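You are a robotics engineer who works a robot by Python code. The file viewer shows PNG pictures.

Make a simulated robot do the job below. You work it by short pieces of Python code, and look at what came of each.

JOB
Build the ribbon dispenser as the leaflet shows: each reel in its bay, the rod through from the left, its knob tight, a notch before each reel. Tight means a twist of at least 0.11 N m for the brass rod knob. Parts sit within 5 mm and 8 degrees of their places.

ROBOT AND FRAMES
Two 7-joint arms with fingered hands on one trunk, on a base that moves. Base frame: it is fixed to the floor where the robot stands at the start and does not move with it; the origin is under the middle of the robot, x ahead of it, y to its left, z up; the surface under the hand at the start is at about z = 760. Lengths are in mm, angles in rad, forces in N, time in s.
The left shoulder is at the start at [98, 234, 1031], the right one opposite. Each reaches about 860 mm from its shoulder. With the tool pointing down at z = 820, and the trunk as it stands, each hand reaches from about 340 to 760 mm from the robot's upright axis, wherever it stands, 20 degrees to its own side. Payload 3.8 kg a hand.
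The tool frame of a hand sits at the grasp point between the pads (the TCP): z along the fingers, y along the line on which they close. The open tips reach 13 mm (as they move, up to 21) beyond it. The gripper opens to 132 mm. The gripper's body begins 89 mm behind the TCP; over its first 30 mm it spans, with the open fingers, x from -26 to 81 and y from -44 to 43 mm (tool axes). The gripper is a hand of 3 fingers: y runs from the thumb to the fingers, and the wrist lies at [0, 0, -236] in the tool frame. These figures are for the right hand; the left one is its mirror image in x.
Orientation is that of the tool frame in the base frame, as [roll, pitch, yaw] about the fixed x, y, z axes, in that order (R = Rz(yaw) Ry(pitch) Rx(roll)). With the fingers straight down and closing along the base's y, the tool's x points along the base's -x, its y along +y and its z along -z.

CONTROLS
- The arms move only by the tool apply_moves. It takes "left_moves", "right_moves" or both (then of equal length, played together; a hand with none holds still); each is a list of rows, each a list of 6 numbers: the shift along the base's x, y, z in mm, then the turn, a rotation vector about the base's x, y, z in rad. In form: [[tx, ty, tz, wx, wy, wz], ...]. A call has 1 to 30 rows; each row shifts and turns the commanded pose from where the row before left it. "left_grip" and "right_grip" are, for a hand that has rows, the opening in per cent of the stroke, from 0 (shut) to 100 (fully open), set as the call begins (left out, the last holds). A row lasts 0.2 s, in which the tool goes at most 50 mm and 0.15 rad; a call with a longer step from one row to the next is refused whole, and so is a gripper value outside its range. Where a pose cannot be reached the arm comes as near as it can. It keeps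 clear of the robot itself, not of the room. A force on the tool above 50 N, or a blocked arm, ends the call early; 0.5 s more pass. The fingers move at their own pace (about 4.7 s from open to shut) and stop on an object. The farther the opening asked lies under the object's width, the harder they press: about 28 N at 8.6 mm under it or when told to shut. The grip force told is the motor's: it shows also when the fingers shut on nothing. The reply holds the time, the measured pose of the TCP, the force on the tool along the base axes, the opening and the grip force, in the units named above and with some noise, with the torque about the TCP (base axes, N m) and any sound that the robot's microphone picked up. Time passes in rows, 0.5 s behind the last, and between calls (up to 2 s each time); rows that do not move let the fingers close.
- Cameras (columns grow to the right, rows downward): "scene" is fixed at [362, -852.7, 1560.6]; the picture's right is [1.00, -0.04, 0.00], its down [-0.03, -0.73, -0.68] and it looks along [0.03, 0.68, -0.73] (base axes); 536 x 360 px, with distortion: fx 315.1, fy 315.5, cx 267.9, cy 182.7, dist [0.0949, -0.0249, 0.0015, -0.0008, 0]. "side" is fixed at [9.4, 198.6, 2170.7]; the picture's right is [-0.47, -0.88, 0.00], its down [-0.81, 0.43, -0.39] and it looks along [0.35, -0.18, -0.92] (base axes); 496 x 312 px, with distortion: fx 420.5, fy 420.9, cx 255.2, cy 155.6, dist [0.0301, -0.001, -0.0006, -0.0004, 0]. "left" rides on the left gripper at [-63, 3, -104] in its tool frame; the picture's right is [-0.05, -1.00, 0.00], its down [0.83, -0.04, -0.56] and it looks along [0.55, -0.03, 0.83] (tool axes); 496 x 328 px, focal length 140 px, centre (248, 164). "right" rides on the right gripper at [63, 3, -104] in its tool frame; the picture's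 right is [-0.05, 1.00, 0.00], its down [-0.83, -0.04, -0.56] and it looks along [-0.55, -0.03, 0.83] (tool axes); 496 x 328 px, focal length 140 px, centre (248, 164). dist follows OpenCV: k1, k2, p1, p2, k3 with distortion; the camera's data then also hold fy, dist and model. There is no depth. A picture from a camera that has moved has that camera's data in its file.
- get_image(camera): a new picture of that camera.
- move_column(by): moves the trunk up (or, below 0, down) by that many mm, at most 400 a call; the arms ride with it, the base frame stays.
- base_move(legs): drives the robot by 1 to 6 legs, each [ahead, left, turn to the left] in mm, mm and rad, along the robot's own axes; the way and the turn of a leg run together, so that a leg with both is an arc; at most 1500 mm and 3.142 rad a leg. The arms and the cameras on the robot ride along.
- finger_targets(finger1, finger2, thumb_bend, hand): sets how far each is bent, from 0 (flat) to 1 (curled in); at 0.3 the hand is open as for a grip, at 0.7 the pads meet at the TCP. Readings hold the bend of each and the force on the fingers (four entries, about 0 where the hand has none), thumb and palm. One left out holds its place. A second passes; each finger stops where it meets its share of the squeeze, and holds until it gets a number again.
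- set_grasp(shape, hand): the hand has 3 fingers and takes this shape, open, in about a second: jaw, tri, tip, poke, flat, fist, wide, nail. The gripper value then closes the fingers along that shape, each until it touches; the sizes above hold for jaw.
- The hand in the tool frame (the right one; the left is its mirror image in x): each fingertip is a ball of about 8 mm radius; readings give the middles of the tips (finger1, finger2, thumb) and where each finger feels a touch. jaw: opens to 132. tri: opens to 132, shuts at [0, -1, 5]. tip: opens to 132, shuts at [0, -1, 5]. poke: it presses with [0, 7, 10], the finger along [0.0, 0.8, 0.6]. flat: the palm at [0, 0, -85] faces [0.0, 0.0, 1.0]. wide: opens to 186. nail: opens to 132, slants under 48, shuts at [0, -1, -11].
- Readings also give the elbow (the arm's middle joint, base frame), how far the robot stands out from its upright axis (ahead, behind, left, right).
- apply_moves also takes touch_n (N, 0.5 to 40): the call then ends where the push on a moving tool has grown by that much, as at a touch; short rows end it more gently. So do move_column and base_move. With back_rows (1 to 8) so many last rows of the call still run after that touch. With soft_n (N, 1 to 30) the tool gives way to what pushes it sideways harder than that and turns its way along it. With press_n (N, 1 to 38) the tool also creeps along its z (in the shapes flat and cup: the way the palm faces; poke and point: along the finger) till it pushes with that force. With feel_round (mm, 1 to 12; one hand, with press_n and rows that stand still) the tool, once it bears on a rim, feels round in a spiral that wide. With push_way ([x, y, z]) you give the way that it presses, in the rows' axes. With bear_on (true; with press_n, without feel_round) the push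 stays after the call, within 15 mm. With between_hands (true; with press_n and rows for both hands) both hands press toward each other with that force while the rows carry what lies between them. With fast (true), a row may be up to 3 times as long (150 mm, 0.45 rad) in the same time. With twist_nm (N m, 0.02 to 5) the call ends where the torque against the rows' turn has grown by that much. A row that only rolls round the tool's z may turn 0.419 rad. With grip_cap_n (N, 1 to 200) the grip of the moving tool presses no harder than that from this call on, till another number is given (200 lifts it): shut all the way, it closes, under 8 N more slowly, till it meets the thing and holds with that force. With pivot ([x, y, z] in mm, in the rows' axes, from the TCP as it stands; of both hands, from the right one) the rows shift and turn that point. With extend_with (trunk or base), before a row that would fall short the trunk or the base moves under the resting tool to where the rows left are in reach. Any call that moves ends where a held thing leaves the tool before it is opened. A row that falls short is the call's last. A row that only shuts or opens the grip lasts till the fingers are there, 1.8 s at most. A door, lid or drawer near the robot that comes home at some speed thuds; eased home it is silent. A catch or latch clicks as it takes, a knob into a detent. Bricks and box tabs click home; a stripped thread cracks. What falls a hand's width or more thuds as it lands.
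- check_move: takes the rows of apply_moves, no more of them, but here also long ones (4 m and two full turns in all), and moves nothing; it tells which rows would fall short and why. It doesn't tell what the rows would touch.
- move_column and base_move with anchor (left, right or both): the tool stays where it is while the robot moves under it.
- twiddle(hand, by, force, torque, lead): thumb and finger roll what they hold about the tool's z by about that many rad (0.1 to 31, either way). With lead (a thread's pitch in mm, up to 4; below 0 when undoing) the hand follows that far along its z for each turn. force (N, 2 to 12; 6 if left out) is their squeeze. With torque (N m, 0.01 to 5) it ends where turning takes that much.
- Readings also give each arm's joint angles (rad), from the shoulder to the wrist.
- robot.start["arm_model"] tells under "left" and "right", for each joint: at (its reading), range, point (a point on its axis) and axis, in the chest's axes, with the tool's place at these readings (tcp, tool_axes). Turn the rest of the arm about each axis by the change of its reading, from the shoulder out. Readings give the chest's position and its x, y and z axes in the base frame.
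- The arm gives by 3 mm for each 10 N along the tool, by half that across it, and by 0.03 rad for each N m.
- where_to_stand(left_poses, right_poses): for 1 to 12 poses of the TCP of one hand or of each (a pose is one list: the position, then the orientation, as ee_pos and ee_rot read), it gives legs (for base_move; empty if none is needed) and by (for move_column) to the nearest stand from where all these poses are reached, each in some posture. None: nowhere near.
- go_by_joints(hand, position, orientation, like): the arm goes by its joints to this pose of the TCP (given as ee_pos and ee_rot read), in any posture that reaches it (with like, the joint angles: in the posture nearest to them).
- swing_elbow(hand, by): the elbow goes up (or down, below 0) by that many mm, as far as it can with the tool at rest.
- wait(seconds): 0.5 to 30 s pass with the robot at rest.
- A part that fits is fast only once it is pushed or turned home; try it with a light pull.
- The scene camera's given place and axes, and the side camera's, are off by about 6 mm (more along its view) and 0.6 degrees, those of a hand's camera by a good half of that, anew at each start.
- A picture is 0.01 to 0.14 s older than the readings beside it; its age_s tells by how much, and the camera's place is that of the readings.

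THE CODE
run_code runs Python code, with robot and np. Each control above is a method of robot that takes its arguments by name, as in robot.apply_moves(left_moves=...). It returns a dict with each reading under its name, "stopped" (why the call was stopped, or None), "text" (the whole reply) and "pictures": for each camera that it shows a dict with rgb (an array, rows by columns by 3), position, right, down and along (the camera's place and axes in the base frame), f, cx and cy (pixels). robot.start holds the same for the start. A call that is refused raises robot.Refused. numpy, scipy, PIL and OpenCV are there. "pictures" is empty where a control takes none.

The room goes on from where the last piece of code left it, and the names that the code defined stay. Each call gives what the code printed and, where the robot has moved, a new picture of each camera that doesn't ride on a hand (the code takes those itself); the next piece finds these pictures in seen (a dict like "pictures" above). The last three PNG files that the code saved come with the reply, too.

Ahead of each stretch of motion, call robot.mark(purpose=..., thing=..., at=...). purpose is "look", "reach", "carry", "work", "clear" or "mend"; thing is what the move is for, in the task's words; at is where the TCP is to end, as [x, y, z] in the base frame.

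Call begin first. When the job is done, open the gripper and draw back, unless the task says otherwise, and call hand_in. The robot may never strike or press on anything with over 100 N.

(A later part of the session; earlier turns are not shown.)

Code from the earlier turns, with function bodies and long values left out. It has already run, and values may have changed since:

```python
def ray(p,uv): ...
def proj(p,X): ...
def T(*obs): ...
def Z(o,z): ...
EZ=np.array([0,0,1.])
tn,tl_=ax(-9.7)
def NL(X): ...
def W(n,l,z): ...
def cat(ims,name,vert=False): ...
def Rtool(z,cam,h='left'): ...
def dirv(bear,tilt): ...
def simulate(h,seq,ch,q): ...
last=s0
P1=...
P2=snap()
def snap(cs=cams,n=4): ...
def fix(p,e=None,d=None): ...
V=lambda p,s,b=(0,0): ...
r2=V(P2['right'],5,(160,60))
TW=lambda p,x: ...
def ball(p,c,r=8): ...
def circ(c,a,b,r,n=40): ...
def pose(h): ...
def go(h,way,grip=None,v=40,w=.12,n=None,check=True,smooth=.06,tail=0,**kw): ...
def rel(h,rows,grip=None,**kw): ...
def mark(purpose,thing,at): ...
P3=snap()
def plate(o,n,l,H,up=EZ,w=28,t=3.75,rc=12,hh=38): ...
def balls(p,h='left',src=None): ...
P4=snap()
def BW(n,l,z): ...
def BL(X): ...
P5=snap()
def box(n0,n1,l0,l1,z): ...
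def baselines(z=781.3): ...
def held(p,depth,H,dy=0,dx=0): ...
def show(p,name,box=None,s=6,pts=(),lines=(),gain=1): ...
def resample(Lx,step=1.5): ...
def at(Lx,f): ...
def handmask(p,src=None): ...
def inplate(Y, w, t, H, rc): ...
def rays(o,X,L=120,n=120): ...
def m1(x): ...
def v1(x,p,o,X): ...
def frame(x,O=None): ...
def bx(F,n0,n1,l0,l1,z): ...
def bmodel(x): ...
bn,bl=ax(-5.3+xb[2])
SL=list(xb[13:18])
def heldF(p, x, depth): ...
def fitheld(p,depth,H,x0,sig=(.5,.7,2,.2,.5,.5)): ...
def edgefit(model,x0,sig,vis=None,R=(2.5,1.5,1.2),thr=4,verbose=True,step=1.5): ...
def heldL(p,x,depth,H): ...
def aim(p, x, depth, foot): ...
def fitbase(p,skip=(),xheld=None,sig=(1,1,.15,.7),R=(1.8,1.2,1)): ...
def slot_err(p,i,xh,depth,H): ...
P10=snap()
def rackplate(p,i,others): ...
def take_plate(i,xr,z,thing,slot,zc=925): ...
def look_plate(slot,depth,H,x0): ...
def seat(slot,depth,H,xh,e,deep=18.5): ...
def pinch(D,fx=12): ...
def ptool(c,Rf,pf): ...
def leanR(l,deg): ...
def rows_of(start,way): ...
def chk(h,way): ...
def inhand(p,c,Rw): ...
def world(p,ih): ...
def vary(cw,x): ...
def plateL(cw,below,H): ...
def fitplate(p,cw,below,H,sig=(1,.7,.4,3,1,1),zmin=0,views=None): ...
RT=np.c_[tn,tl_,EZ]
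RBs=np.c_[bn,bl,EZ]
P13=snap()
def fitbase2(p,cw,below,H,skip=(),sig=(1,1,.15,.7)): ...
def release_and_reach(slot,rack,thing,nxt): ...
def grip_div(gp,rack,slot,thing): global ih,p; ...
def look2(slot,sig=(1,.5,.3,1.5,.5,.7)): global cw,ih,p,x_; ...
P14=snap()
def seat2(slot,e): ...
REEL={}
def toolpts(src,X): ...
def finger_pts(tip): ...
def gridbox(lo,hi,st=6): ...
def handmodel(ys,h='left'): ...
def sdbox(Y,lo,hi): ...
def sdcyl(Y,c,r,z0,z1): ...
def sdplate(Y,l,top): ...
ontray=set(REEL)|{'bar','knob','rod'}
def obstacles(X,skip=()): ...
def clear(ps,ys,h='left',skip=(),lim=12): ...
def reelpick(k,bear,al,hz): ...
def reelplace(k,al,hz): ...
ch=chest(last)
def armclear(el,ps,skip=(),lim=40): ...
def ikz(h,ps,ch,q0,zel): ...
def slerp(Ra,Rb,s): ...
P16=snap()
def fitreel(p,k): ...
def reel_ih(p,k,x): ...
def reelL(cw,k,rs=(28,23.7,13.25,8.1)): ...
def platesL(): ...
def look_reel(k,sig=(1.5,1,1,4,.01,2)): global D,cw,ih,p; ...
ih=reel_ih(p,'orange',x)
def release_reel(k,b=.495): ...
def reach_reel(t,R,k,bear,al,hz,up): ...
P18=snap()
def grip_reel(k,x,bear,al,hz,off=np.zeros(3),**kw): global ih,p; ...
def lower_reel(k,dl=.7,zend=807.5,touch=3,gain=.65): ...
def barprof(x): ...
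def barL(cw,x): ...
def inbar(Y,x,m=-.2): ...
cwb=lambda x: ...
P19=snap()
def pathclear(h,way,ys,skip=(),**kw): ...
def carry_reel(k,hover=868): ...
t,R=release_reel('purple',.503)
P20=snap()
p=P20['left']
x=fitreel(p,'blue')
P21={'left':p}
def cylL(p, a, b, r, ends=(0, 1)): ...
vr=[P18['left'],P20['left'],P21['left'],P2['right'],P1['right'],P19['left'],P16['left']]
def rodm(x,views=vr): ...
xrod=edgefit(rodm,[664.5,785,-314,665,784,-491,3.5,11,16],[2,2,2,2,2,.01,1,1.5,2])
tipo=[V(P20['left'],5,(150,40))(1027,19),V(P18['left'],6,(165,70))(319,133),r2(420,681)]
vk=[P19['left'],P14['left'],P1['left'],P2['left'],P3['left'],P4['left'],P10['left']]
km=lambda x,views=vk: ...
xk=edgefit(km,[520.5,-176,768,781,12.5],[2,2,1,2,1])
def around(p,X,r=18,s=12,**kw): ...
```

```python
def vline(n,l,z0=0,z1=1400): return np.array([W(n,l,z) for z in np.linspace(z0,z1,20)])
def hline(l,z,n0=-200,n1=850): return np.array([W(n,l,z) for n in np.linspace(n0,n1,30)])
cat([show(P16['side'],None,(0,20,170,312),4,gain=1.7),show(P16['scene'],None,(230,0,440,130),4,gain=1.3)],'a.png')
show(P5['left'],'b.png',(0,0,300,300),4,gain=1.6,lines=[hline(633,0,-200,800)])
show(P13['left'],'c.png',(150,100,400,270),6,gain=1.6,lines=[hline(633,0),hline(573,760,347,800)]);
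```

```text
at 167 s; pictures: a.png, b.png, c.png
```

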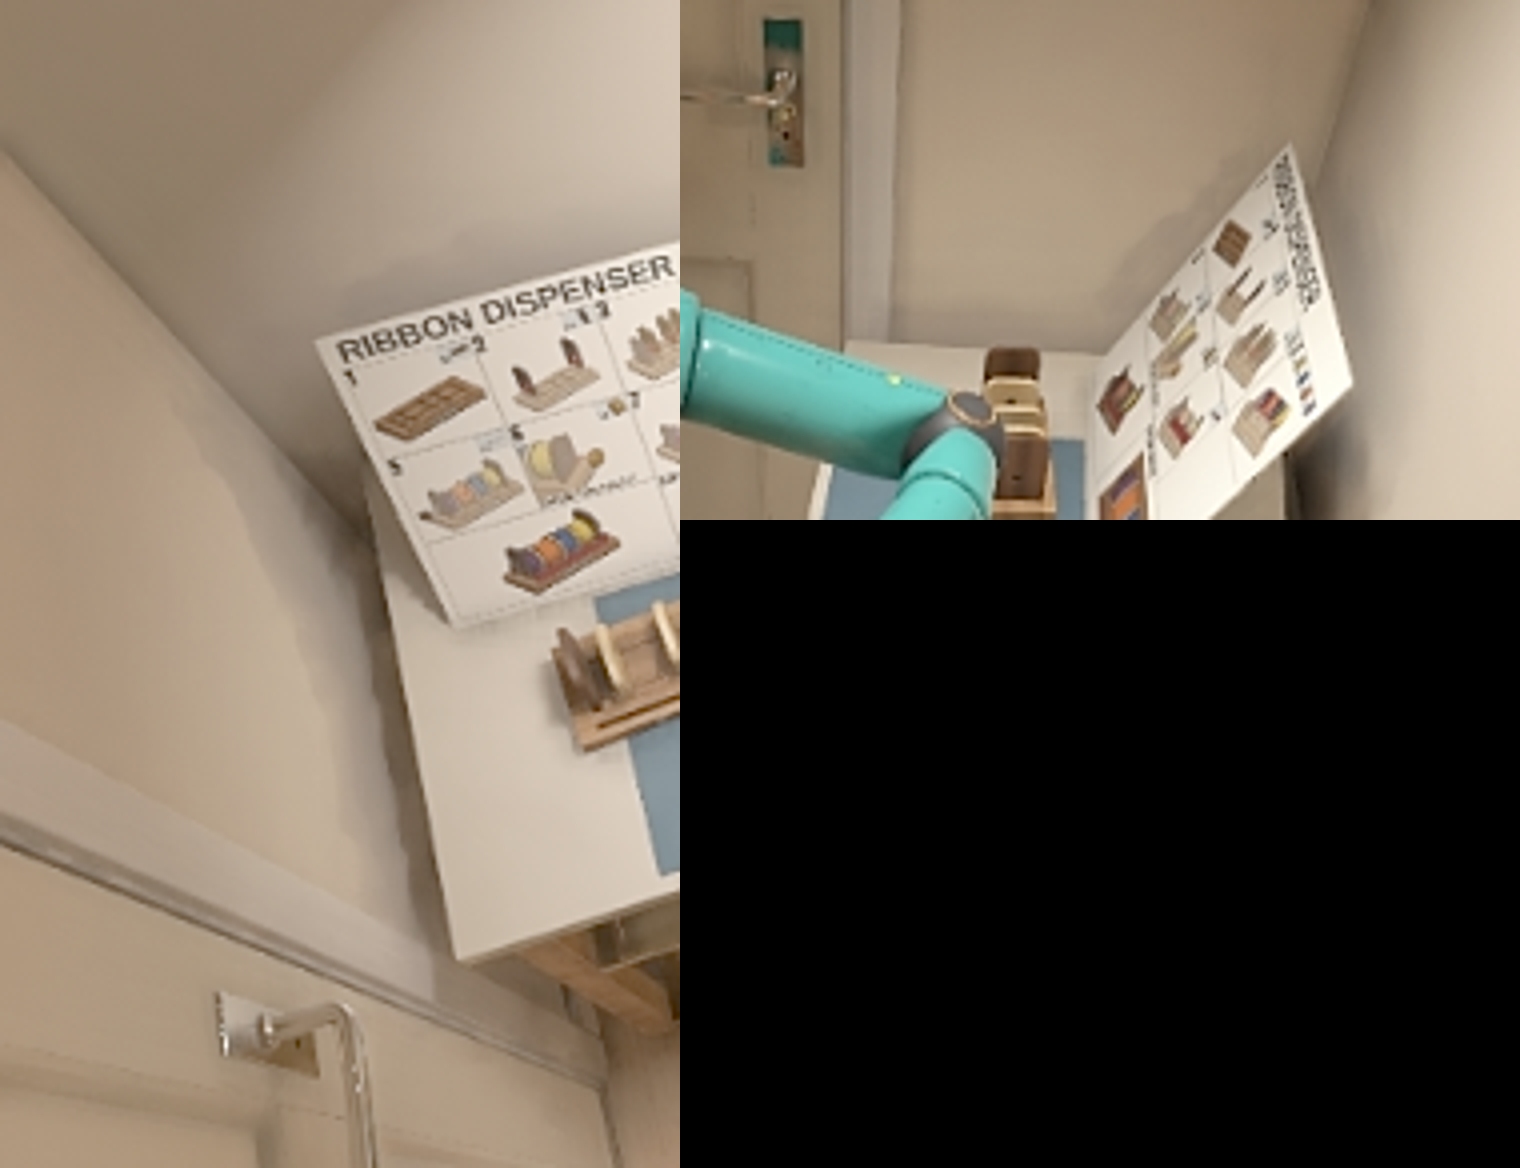

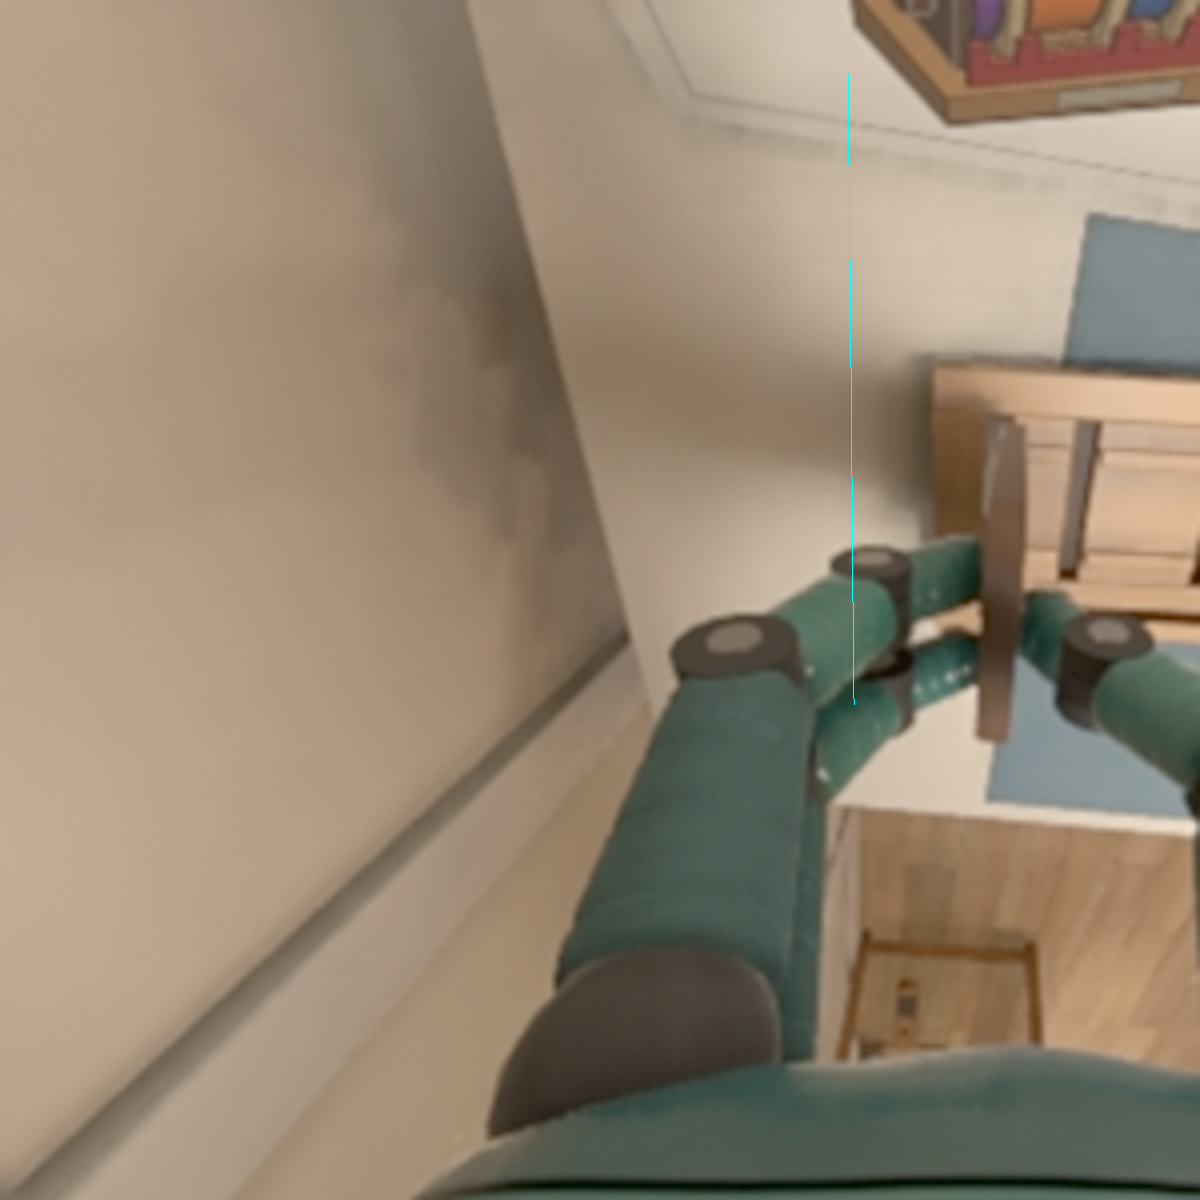

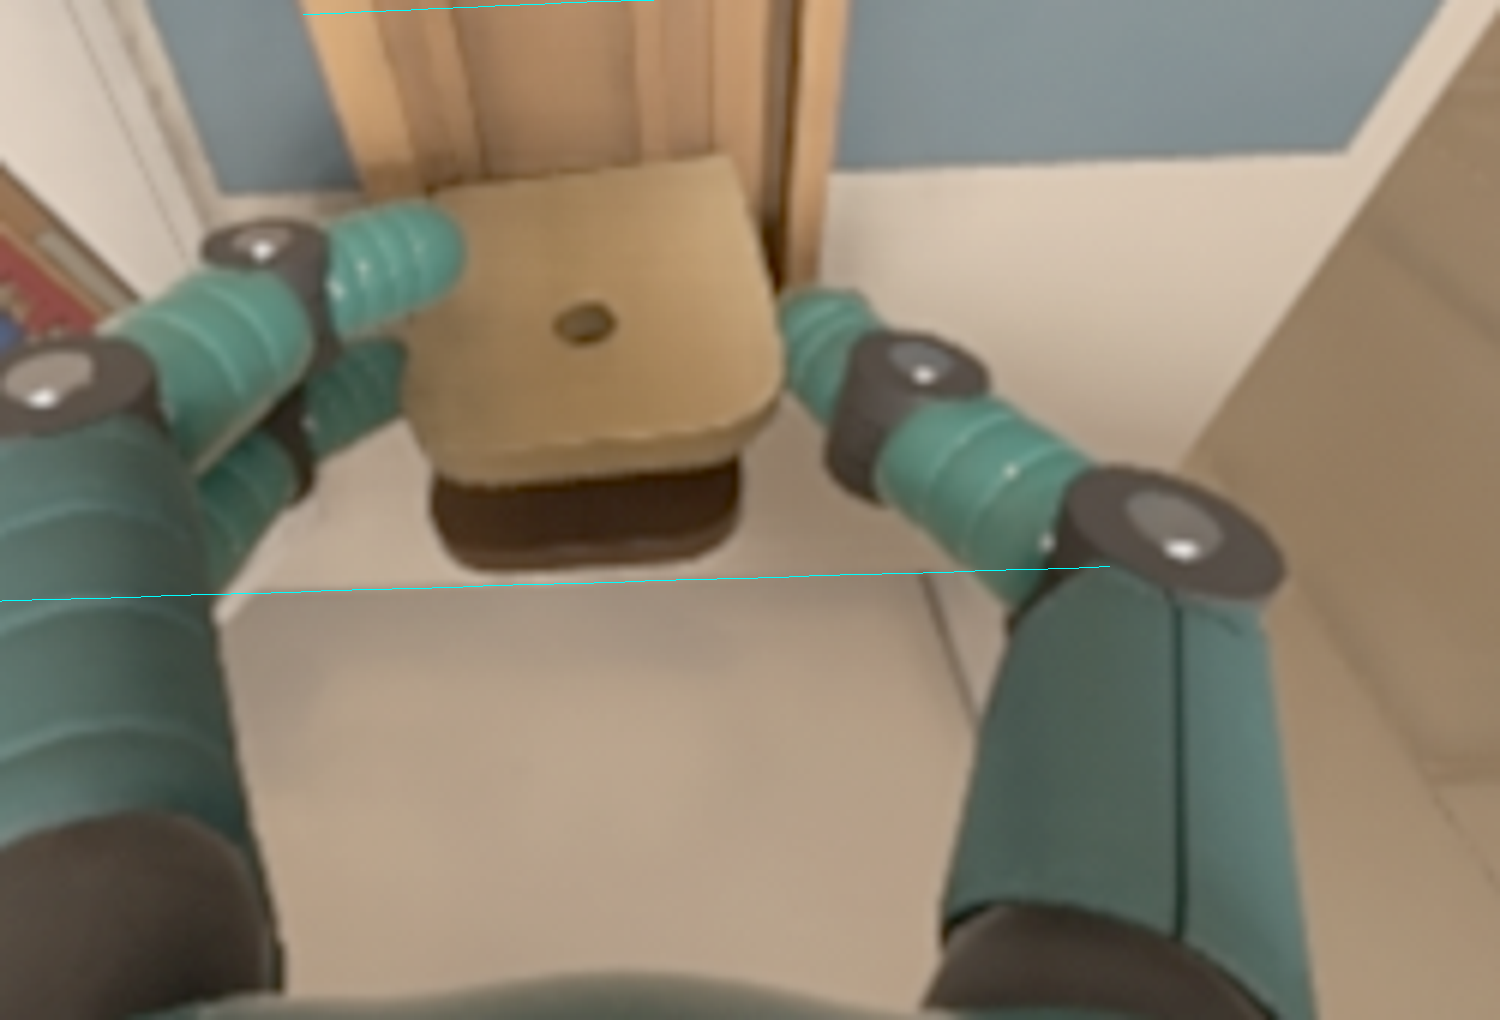

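```python
def vert(*obs):
    A_=[];b=[]
    for p,u in obs:
        q=fix(p); v=(ray(q,u)@RT)[:2]; v/=np.linalg.norm(v); nn=np.array([-v[1],v[0]]); A_.append(nn); b.append(nn@(q['position']@RT)[:2])
    s=np.linalg.lstsq(np.array(A_),np.array(b),rcond=None)[0]; return s.round(1),(np.array(A_)@s-b).round(1)
sd_=V(P16['side'],4,(0,20)); sc_=lambda x,y:V(P16['scene'],4,(230,0))(x-680,y); l5=V(P5['left'],4); l13=V(P13['left'],6,(150,100))
print('corner',vert(sd_(5,152),sd_(200,362),sd_(330,500),sc_(1368,8),sc_(1335,120)))
print('frame/wall',vert(l5(10,1178),l5(300,925),l5(600,655),l13(925,590),l13(965,700)))
print('frame front',vert(l5(40,1192),l5(330,925),l5(620,652),sc_(900,20),sc_(890,320),sd_(5,718),sd_(300,875)))
def rodR(n,l,beta,cam=1): b=np.radians(beta); return Rtool(n*np.sin(b)-EZ*np.cos(b),cam*l)
ax0=(np.array([0,0,4.3]),np.eye(3))
q=np.array(last['left_joint angles'])
for cam in(1,-1):
  for be in(30,40):
    pk=ptool(W(664,-381,786),rodR(tn,tl_,be,cam),ax0); print(cam,be,clear(pk,[16,16,16],skip=['rod']))
    simulate('left',[('pick',)+pk,('ins',)+ptool(BW(6,199,811),rodR(bn,bl,15,cam),ax0),('end',)+ptool(BW(6,108,811),rodR(bn,bl,15,cam),ax0)],ch,q)
t,R=pose('left')
for be in(30,35,40):
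    pk=ptool(W(664,-381,786),rodR(tn,tl_,be),ax0); ins=ptool(BW(6,199,811),rodR(bn,bl,15),ax0)
    chk('left',[(t+EZ*80,R),(W(580,0,900),Rtool(dirv(0,15),tn)),(pk[0]+EZ*50,pk[1]),pk,(pk[0]+EZ*60,pk[1]),(ins[0]+EZ*80,ins[1]),ins])
print(NL(ins[0]),clear(ins,[9,9,9],lim=40))
```

```text
corner (array([846.1, 632.7]), array([-0.4, -0.6,  1. ,  0.1, -0.1]))
frame/wall (array([392.5, 634.8]), array([ 2. , -0. , -1.9,  0.5, -0.6]))
frame front (array([396.1, 621.6]), array([ 2.2,  0.6, -1.1, -0.5, -1.8,  0.9,  0.6]))
1 30 [(2.8, 'f1', 'tray'), (2.8, 'f2', 'tray'), (9.8, 'f1', 'table'), (9.8, 'f2', 'table')]
pick [ 2.85 -0.12 -2.56  1.38 -2.6   0.07 -2.99] 49.5 [ 386.7 -114.5 1172.8]
ins [ 2.04  1.45 -2.56  1.92 -2.85  1.71 -2.99] 195.1 [ 366.1  369.  1066.8]
end [ 2.13  1.39 -2.56  2.2  -2.85  1.86 -2.99] 180.6 [ 383.6  354.2 1078.6]
1 40 [(0.5, 'f1', 'tray'), (0.5, 'f2', 'tray'), (7.5, 'f1', 'table'), (7.5, 'f2', 'table')]
pick [ 2.89 -0.2  -2.56  1.45 -2.5   0.29 -2.99] 47.1 [ 366.  -135.  1168.4]
ins [ 2.04  1.45 -2.56  1.92 -2.85  1.71 -2.99] 195.1 [ 366.1  369.  1066.8]
end [ 2.13  1.39 -2.56  2.2  -2.85  1.86 -2.99] 180.6 [ 383.6  354.2 1078.6]
-1 30 [(3.6, 'th', 'tray'), (10.6, 'th', 'table')]
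pick [ 2.3  -0.15 -1.58  0.71 -1.83  1.28 -1.73] 0.1 [ 434.  -105.9 1038.3]
ins [ 2.36  2.11 -2.06  1.59 -1.55  1.08 -2.99] 21.4 [ 180.5  419.8 1092.7]
end [ 2.72  2.16 -2.28  1.74 -1.54  1.21 -2.99] 1.7 [ 177.6  422.3 1069.9]
-1 40 [(1.3, 'th', 'tray'), (8.3, 'th', 'table')]
pick [ 2.29 -0.12 -1.63  0.9  -2.04  1.29 -1.51] 0.1 [ 441.   -97.3 1036.6]
ins [ 2.36  2.11 -2.06  1.59 -1.55  1.08 -2.99] 21.4 [ 180.5  419.8 1092.5]
end [ 2.72  2.16 -2.28  1.74 -1.54  1.21 -2.99] 1.7 [ 177.6  422.3 1069.8]
every row is in reach
left fingertips at the last pose, as now bent (base frame): [[560.0, 455.0, 794.0], [581.0, 429.0, 801.0], [645.0, 435.0, 820.0]]
every row is in reach
left fingertips at the last pose, as now bent (base frame): [[560.0, 455.0, 794.0], [581.0, 429.0, 801.0], [645.0, 435.0, 820.0]]
every row is in reach
left fingertips at the last pose, as now bent (base frame): [[560.0, 455.0, 794.0], [581.0, 429.0, 801.0], [645.0, 435.0, 820.0]]
[529.4 534.9 815.2] [(11.4, 'cam', 'wall')]
at 167 s; pictures: scene, side
```

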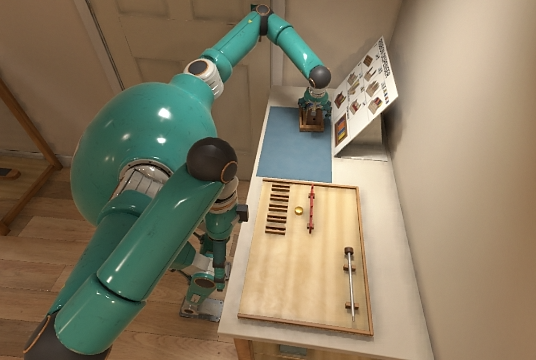

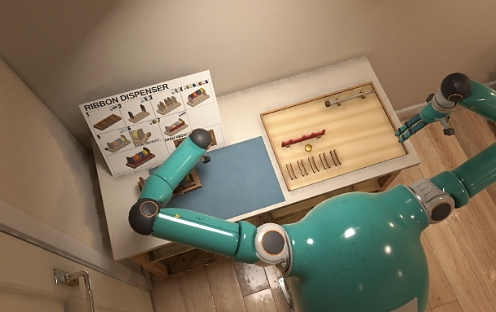

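```python
t,R=release_reel('blue',.5)
go('left',[(t+EZ*72,R)],v=35)
pk=ptool(W(663.8,-381,786),rodR(tn,tl_,30),ax0); mark('reach','rod',pk[0])
way=[(W(580,60,915),Rtool(dirv(0,15),tn-.2*tl_)),(pk[0]+EZ*70-tn*35,pk[1]),(pk[0]-pk[1][:,2]*30,pk[1])]
pathclear('left',way,[18,18,18],w=.135,smooth=.03)
go('left',way,grip=16,w=.135,smooth=.03)
P22=snap(); p=P22['left']; print(last['chest position'])
xr0=[663.8,786,-313,663.8,786,-491,3.6,12,14]
show(p,'a.png',(190,60,310,260),6,lines=[b for a,b in rodm(xr0,[p])]); show(P22['right'],'b.png',(230,170,320,250),14,lines=[b for a,b in rodm(xr0,[P22['right']])]+balls(P22['right'],src=p));
```

```text
t 167.6 stopped: None
   left_mean force : [-0.2, 0.16, 0.16]
   right_mean force : [0.16, -0.06, 0.15]
   stops so far : 1
   left NL [546.5 310.4 817.3] xyz [591.0, 213.9, 817.3] rot [-3.059, -0.514, 1.263] F [-1.0, 0.0, 0.1] M [0.0, 0.0, 0.03] w 87.0 g 0.1
     tips [[-12.7, 57.5, 5.9], [12.1, 42.2, 4.8], [0.0, -44.8, 3.5]] ff [0.0, 0.0, 0.0, 0.0, 0.0, 0.1] bend [0.4, 0.49, 0.47] q [2.229, 1.606, -1.852, 2.033, -1.765, 1.63, -2.4] elbow [ 335.3  376.2 1116.2]
t 168.9 stopped: None
   left joints allow a turn about the tool's z of : [0.524, -5.411]
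   stops so far : 1
   left NL [547.5 310.5 886.5] xyz [592.0, 213.8, 886.5] rot [-3.059, -0.514, 1.263] F [0.1, 0.6, 0.3] M [-0.02, -0.04, -0.03] w 85.3 g 0.0
     tips [[-12.7, 57.5, 5.9], [12.1, 42.2, 4.8], [-0.5, -42.2, 3.6]] ff [0.0, 0.0, 0.0, 0.0, 0.1, 0.0] bend [0.4, 0.5, 0.49] q [2.337, 1.649, -1.751, 2.016, -1.674, 1.792, -2.492] elbow [ 320.1  377.8 1129.8]
[(1, 22.2, 'f1', 'plate4'), (2, 20.8, 'f1', 'plate4'), (27, 20.9, 'f1', 'rod'), (28, 11.9, 'f1', 'rod')]
t 175.2 stopped: None
   left joints allow a turn about the tool's z of : [4.363, -1.571]
   stops so far : 1
   left NL [ 648.8 -380.7  816.1] xyz [575.4, -484.6, 816.1] rot [-2.614, -0.004, -1.742] F [-0.7, -0.5, 0.9] M [-0.06, -0.03, -0.02] w 20.9 g 0.0
     tips [[-11.9, 18.8, 4.4], [11.8, 16.8, 5.4], [-0.6, -19.6, 4.7]] ff [0.0, 0.1, 0.0, 0.1, 0.0, 0.0] bend [0.63, 0.64, 0.63] q [2.393, -0.103, -1.655, 0.819, -1.712, 1.271, 1.478] elbow [ 433.4 -101.5 1071.8]
[119.9, -154.7, 1028.7]
at 175 s; pictures: scene, side, a.png, b.png
```

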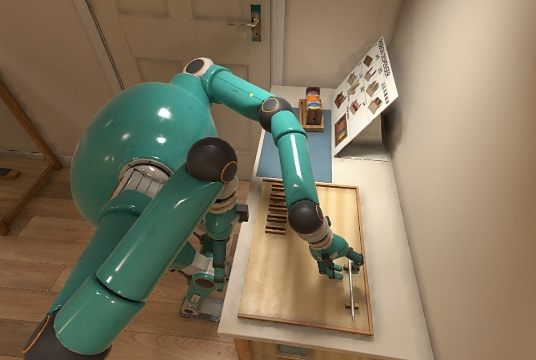

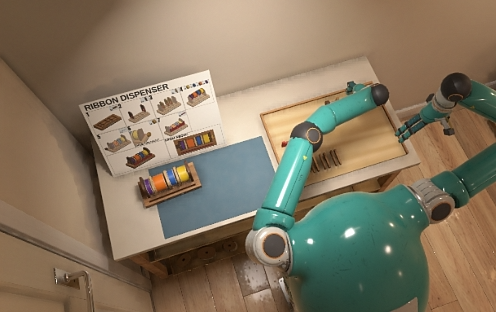

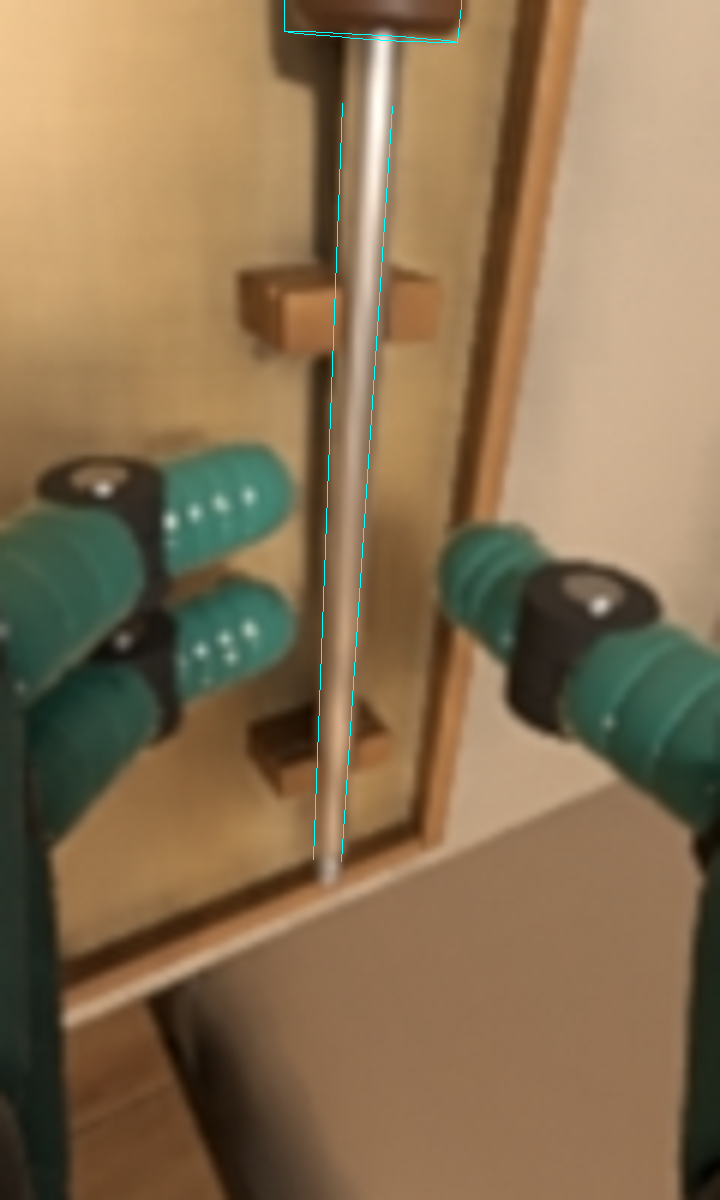

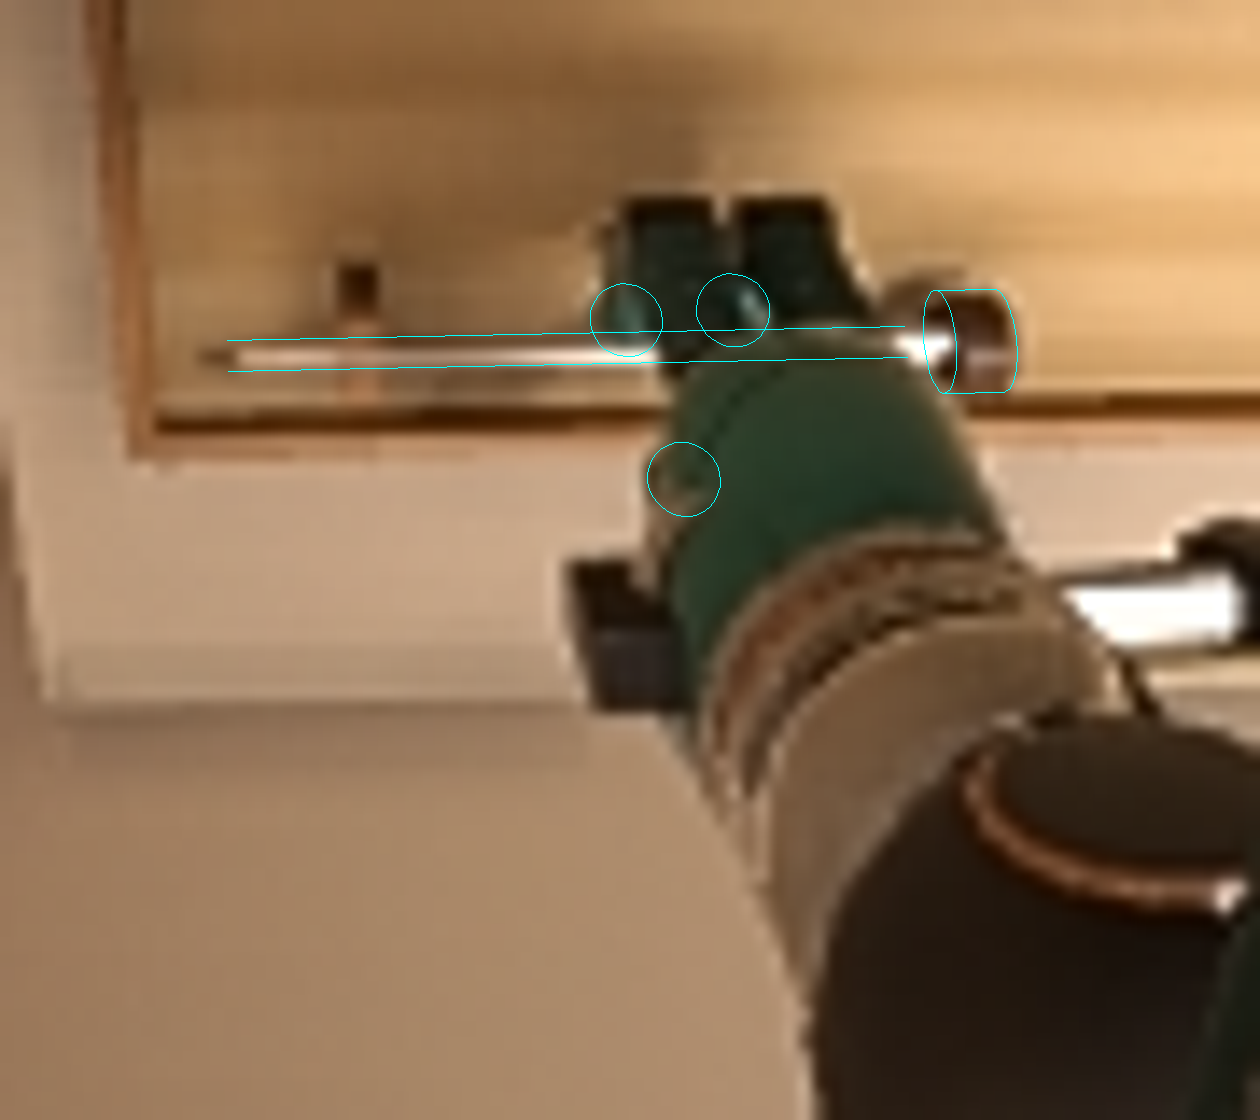

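```python
vr=[P18['left'],P20['left'],P21['left'],P22['left'],P19['left']]
xrod=edgefit(lambda x:rodm(x,vr),[664.3,786.5,-313,664.3,786.5,-491,3.9,12,14],[1,1,2,1,1,.01,.15,.5,1],R=(1.5,1,1))
v22=V(P22['left'],6,(190,60)); print('rest',NL(Z(v22(310,287),787)),NL(Z(v22(310,352),787)),'tip',NL(T(*tipo,v22(328,884))[0]))
rc=W((xrod[0]*.62+xrod[3]*.38),-380,xrod[1]*.62+xrod[4]*.38); print(NL(rc))
pk=ptool(rc,rodR(tn,tl_,30),ax0)
go('left',[pk],n=7,touch_n=3)
P23=snap(['left']); p=P23['left']; print('rod in tool',p['R'].T@(rc-p['tcp']))
show(p,'a.png',(190,20,310,260),5,lines=[b for a,b in rodm(xrod,[p])]);
```

```text
fit [ 663.9   785.74 -312.54  664.79  783.61 -491.      3.59   11.49   14.24] 
 sd [0.06 0.09 0.06 0.21 0.34 0.01 0.04 0.05 0.1 ] n 897 med 0.47
rest [ 654.5 -345.2  787. ] [ 654.8 -355.2  787. ] tip [ 664.7 -492.1  787.1]
[ 664.2 -380.   784.9]
t 176.9 stopped: None
   left_touch : [[-12.1, 22.8, 11.9], [11.2, 21.8, 12.4], None]
   left joints allow a turn about the tool's z of : [4.363, -1.571]
   stops so far : 1
   left NL [ 659.4 -380.2  790.2] xyz [585.9, -485.9, 790.2] rot [-2.614, -0.004, -1.742] F [-1.1, 0.7, 2.3] M [-0.01, 0.07, 0.05] w 21.0 g 0.0
     tips [[-11.6, 18.4, 4.6], [11.8, 16.8, 5.4], [-0.6, -19.6, 4.7]] ff [1.3, 0.7, 0.1, 0.1, 0.0, 0.0] bend [0.64, 0.64, 0.63] q [2.337, -0.145, -1.681, 0.735, -1.731, 1.229, 1.445] elbow [ 434.5 -106.  1049.5]
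rod in tool [-0.574 -2.063  6.782]
at 177 s; pictures: scene, side, a.png
```

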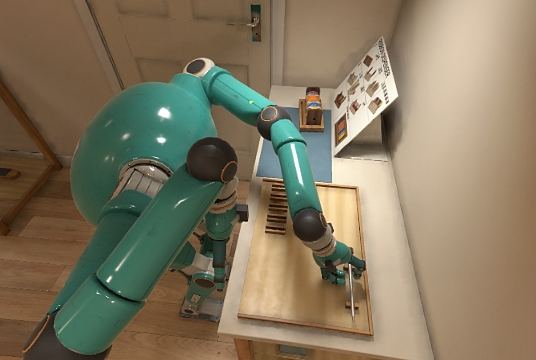

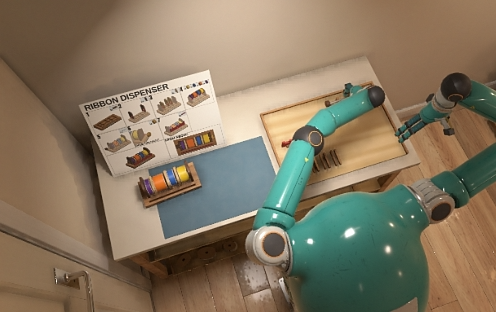

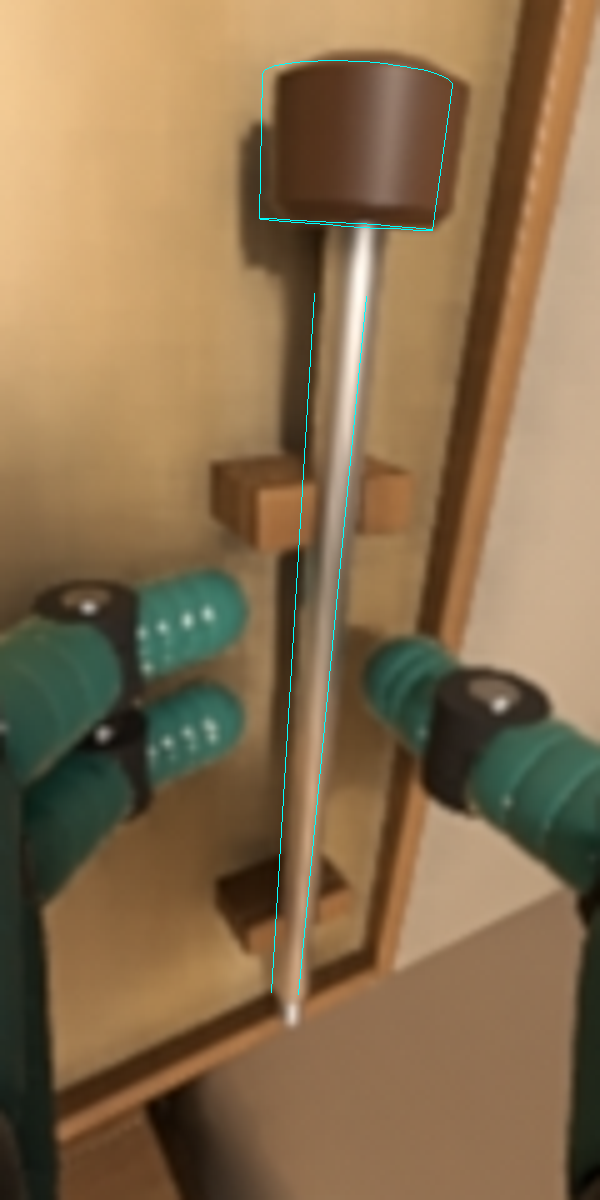

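```python
def rodT(x,p,L=179.5):  # in the tool frame: x of the head's face, y and z at the TCP, slopes
    d=np.array([1,x[3]/100,x[4]/100]); d/=np.linalg.norm(d); c=np.array([0,x[1],x[2]]); return TW(p,c+x[0]*d),TW(p,c+(x[0]+L)*d),p['R']@d
def rodL(x,p,q=None,rh=11.5):
    A_,B_,d=rodT(x,p); q=q or p; return cylL(q,A_+8*d,B_-10*d,3.9,())+cylL(q,A_-14.2*d,A_,rh)
xt=edgefit(lambda x:[(p,Lx) for Lx in rodL(x,p)],[-68,-3.9,4.5,0,0],[1,1,2,.5,.2],R=(2,1.2,1))
d=p['R']@np.array([0,xt[1]+.3,np.clip(xt[2]-4.3,-1,1.5)])
rel('left',[d*.5,d*.5],grip=12)
p=snap(['left'])['left']; xt=edgefit(lambda x:[(p,Lx) for Lx in rodL(x,p)],[xt[0],-.5,4.5,0,0],[1,1.5,2,.5,.2],R=(3,2,1.2,1))
show(p,'a.png',(190,20,310,260),4,lines=rodL(xt,p));
```

```text
fit [-67.8   -3.54   4.39   0.43   0.12] 
 sd [0.06 0.05 0.42 0.08 0.19] n 219 med 0.48
t 177.8 stopped: None
   left joints allow a turn about the tool's z of : [4.363, -1.571]
   stops so far : 1
   left NL [ 661.8 -380.5  790.7] xyz [588.2, -486.6, 790.7] rot [-2.614, -0.004, -1.743] F [0.7, 0.5, -0.6] M [-0.02, 0.02, -0.02] w 14.4 g 0.0
     tips [[-12.4, 15.3, 4.5], [11.5, 14.6, 4.7], [0.2, -16.2, 3.9]] ff [0.0, 0.1, 0.1, 0.0, 0.0, 0.0] bend [0.66, 0.66, 0.66] q [2.334, -0.15, -1.679, 0.712, -1.728, 1.227, 1.426] elbow [ 430.8 -107.9 1048.6]
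fit [-67.38  -0.24   3.67  -0.42   0.13] 
 sd [0.05 0.04 0.38 0.08 0.19] n 219 med 0.51
at 178 s; pictures: scene, side, a.png
```

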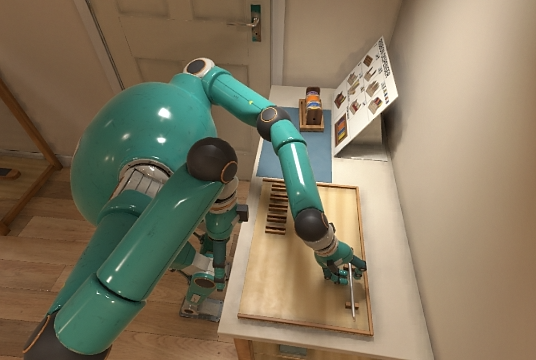

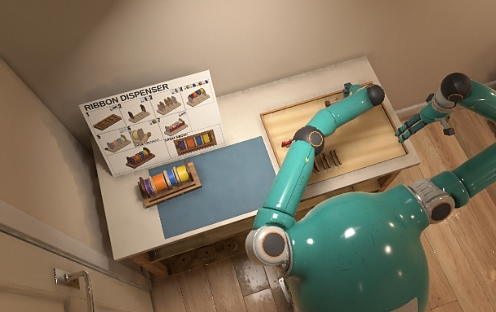

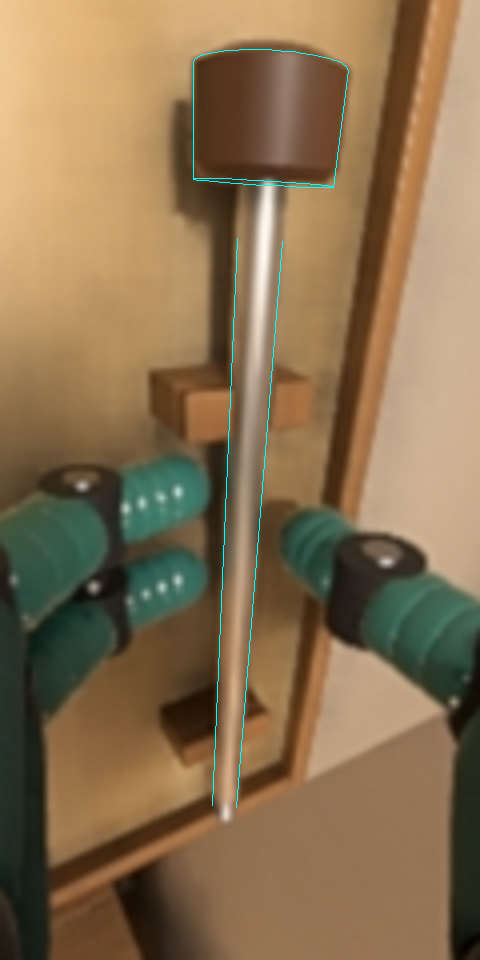

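```python
Prest=p; xt_rest=xt.copy()
rel('left',[[0,0,0]],grip=0)
assert last['left_grasp_force']>15 and last['left_width']>2.5
Pgrip=snap(['left'])['left']
t,R=pose('left'); RI=rodR(bn,bl,12); ins=ptool(BW(6,201,811),RI,ax0); mark('carry','rod',ins[0])
way=[(t+EZ*20,R),(t+EZ*55-tn*10,R),(W(590,-60,895),slerp(R,RI,.6)),(BW(4,60,900),RI),(BW(5,180,890),RI)]
pathclear('left',way,[9,9,9],['rod'],smooth=.02)
go('left',way,smooth=.02); ontray.discard('rod')
P24=snap(); p=P24['left']; xt=edgefit(lambda x:[(p,Lx) for Lx in rodL(x,p)],xt,[1,1.5,1,1,1],R=(2,1.2,1))
cat([show(q,None,(215,20,285,260),4.5,lines=rodL(xt_rest,q)) for q in(Prest,Pgrip,p)],'a.png');
```

```text
t 179.1 stopped: None
   left_mean force : [0.0, 0.16, 0.03]
   left_touch : [[-11.5, 4.9, 5.2], [10.7, 5.0, 4.7], [-0.4, -2.8, 3.9]]
   right_mean force : [-0.1, -0.04, 0.15]
   left joints allow a turn about the tool's z of : [4.363, -1.571]
   stops so far : 1
   left NL [ 663.3 -380.1  791. ] xyz [589.8, -486.4, 791.0] rot [-2.613, -0.003, -1.741] F [0.1, -0.7, 0.2] M [-0.01, -0.02, -0.02] w 1.6 g 27.9
     tips [[-12.2, 10.2, 4.9], [12.8, 9.8, 5.3], [0.3, -9.3, 4.2]] ff [13.6, 12.8, 0.0, 0.0, 26.7, 0.0] bend [0.69, 0.69, 0.7] q [2.334, -0.15, -1.679, 0.71, -1.73, 1.227, 1.424] elbow [ 430.8 -107.9 1048.6]
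Traceback (most recent call last):
  File "code62", line 4, in <module>
    assert last['left_grasp_force']>15 and last['left_width']>2.5
           ^^^^^^^^^^^^^^^^^^^^^^^^^^^^^^^^^^^^^^^^^^^^^^^^^^^^^^
AssertionError
at 179 s; pictures: scene, side
```

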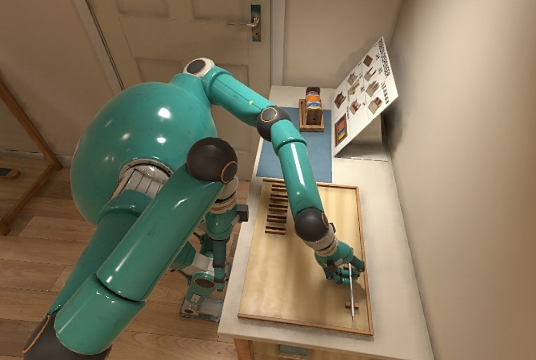

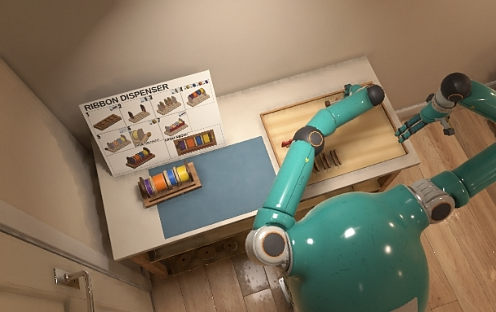

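```python
Pgrip=snap(['left'])['left']
t,R=pose('left'); RI=rodR(bn,bl,12); ins=ptool(BW(6,201,811),RI,ax0); mark('carry','rod',ins[0])
way=[(t+EZ*20,R),(t+EZ*55-tn*10,R),(W(590,-60,895),slerp(R,RI,.6)),(BW(4,60,900),RI),(BW(5,180,890),RI)]
pathclear('left',way,[9,9,9],['rod'],smooth=.02)
go('left',way,smooth=.02); ontray.discard('rod')
P24=snap(); p=P24['left']; xt=edgefit(lambda x:[(p,Lx) for Lx in rodL(x,p)],xt,[1,1.5,1,1,1],R=(2,1.2,1))
cat([show(q,None,(215,20,285,260),4.5,lines=rodL(xt_rest,q)) for q in(Prest,Pgrip,p)],'a.png');
```

```text
[(0, 19.7, 'f1', 'tray')]
t 184.9 stopped: None
   left_touch : [[-12.1, 5.2, 5.2], [11.9, 5.3, 4.8], [-0.1, -3.4, 4.1]]
   left joints allow a turn about the tool's z of : [2.793, -3.142]
   stops so far : 1
   left NL [532.  513.9 890. ] xyz [611.0, 416.9, 890.0] rot [-2.931, 0.006, -1.668] F [0.3, 0.2, -1.2] M [-0.04, -0.03, 0.01] w 1.8 g 28.3
     tips [[-12.2, 10.2, 4.9], [12.8, 9.8, 5.3], [0.3, -9.3, 4.2]] ff [13.8, 13.7, 0.1, 0.1, 27.5, 0.0] bend [0.69, 0.69, 0.7] q [2.225, 2.051, -1.744, 1.405, -1.307, 1.375, -0.15] elbow [ 196.3  418.8 1108.8]
fit [-67.45  -0.     4.79  -0.03  -0.51] 
 sd [0.06 0.05 0.42 0.1  0.51] n 195 med 0.49
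at 185 s; pictures: scene, side, a.png
```

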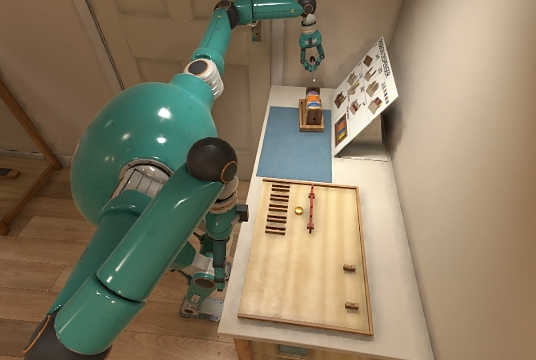

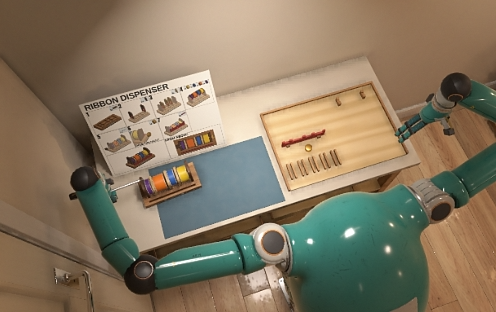

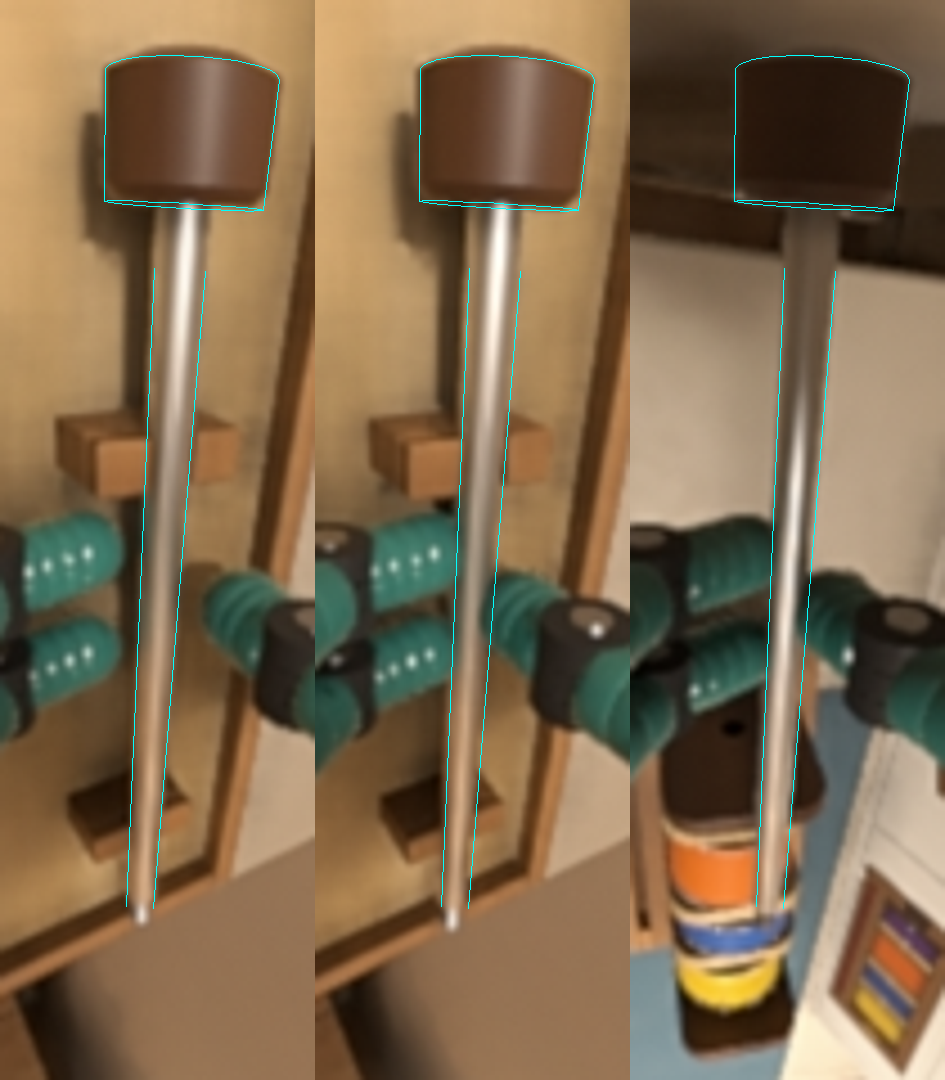

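```python
def fitpost(p,i,side,extra_mask=None,sig=(1.5,1.5,1.5,1,1)):
    def cwp(x): return (BW(6.1+x[0],SL[i]+.7+x[1],768.7+x[2]),RBs)
    def m(x):
        Ls=plateL(cwp(x),0,86); return [(p,Ls[0]),(p,Ls[1]),(p,circ(cwp(x)[0]+side*4*bl+(42+x[3])*EZ,bn,EZ,4.7+x[4]))]
    def vis(x,p_,o,X): return ~inplate((rays(o,X)-cwp(x)[0])@RBs,28.45,4.1,86,13.3).any(1)&(X[:,2]>786)
    x=edgefit(m,np.zeros(5),sig,vis,step=1,thr=3); return cwp(x)[0]+side*4*bl+(42+x[3])*EZ,[b for a,b in m(x)]
hole,Lp=fitpost(p,0,1); print(BL(hole))
a=around(p,hole+EZ*12,26,14,lines=Lp,gain=2)
go('left',[(ptool(BW(5.5,201,872),RI,ax0)[0],RI),ptool(BW(BL(hole)[0],201,811.5),RI,ax0)],v=18,smooth=.04)
P25=snap(); p=P25['left']; hole,Lp=fitpost(p,0,1,sig=(1.5,1.5,1.5,.3,.1)); print(BL(hole),BL(rodT(xt,p,179)[1]))
cat([a,around(p,hole+EZ*12,26,14,gain=2,lines=Lp[2:],pts=[rodT(xt,p,179)[1]])],'a.png'); around(P25['side'],hole,22,16,pts=[rodT(xt,p,179)[1],hole]).save('b.png')
```

```text
fit [-0.3  -1.06  0.51  0.22 -0.43] 
 sd [0.18 0.65 0.55 0.44 0.27] n 217 med 0.26
[  5.8   82.37 811.43]
t 186.7 stopped: None
   left_touch : [[-12.3, 4.9, 5.4], [11.9, 5.0, 4.8], [0.6, -2.8, 4.0]]
   left joints allow a turn about the tool's z of : [2.618, -3.142]
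   stops so far : 1
   left NL [530.1 537.3 815.8] xyz [613.0, 440.3, 815.8] rot [-2.938, 0.005, -1.665] F [0.7, -0.6, -0.6] M [0.0, 0.02, 0.02] w 1.8 g 28.1
     tips [[-12.2, 10.2, 4.9], [12.8, 9.8, 5.3], [0.3, -9.3, 4.2]] ff [13.9, 13.7, 0.0, 0.0, 27.5, 0.0] bend [0.69, 0.69, 0.7] q [2.08, 1.998, -1.88, 1.342, -1.187, 1.131, -0.257] elbow [ 213.3  415.5 1108.4]
fit [-0.5  -0.97  2.08  0.16 -0.05] 
 sd [0.06 0.36 0.31 0.26 0.09] n 212 med 0.2
[  5.6   82.45 812.95] [  5.64  90.12 810.76]
at 187 s; pictures: scene, side, a.png, b.png
```

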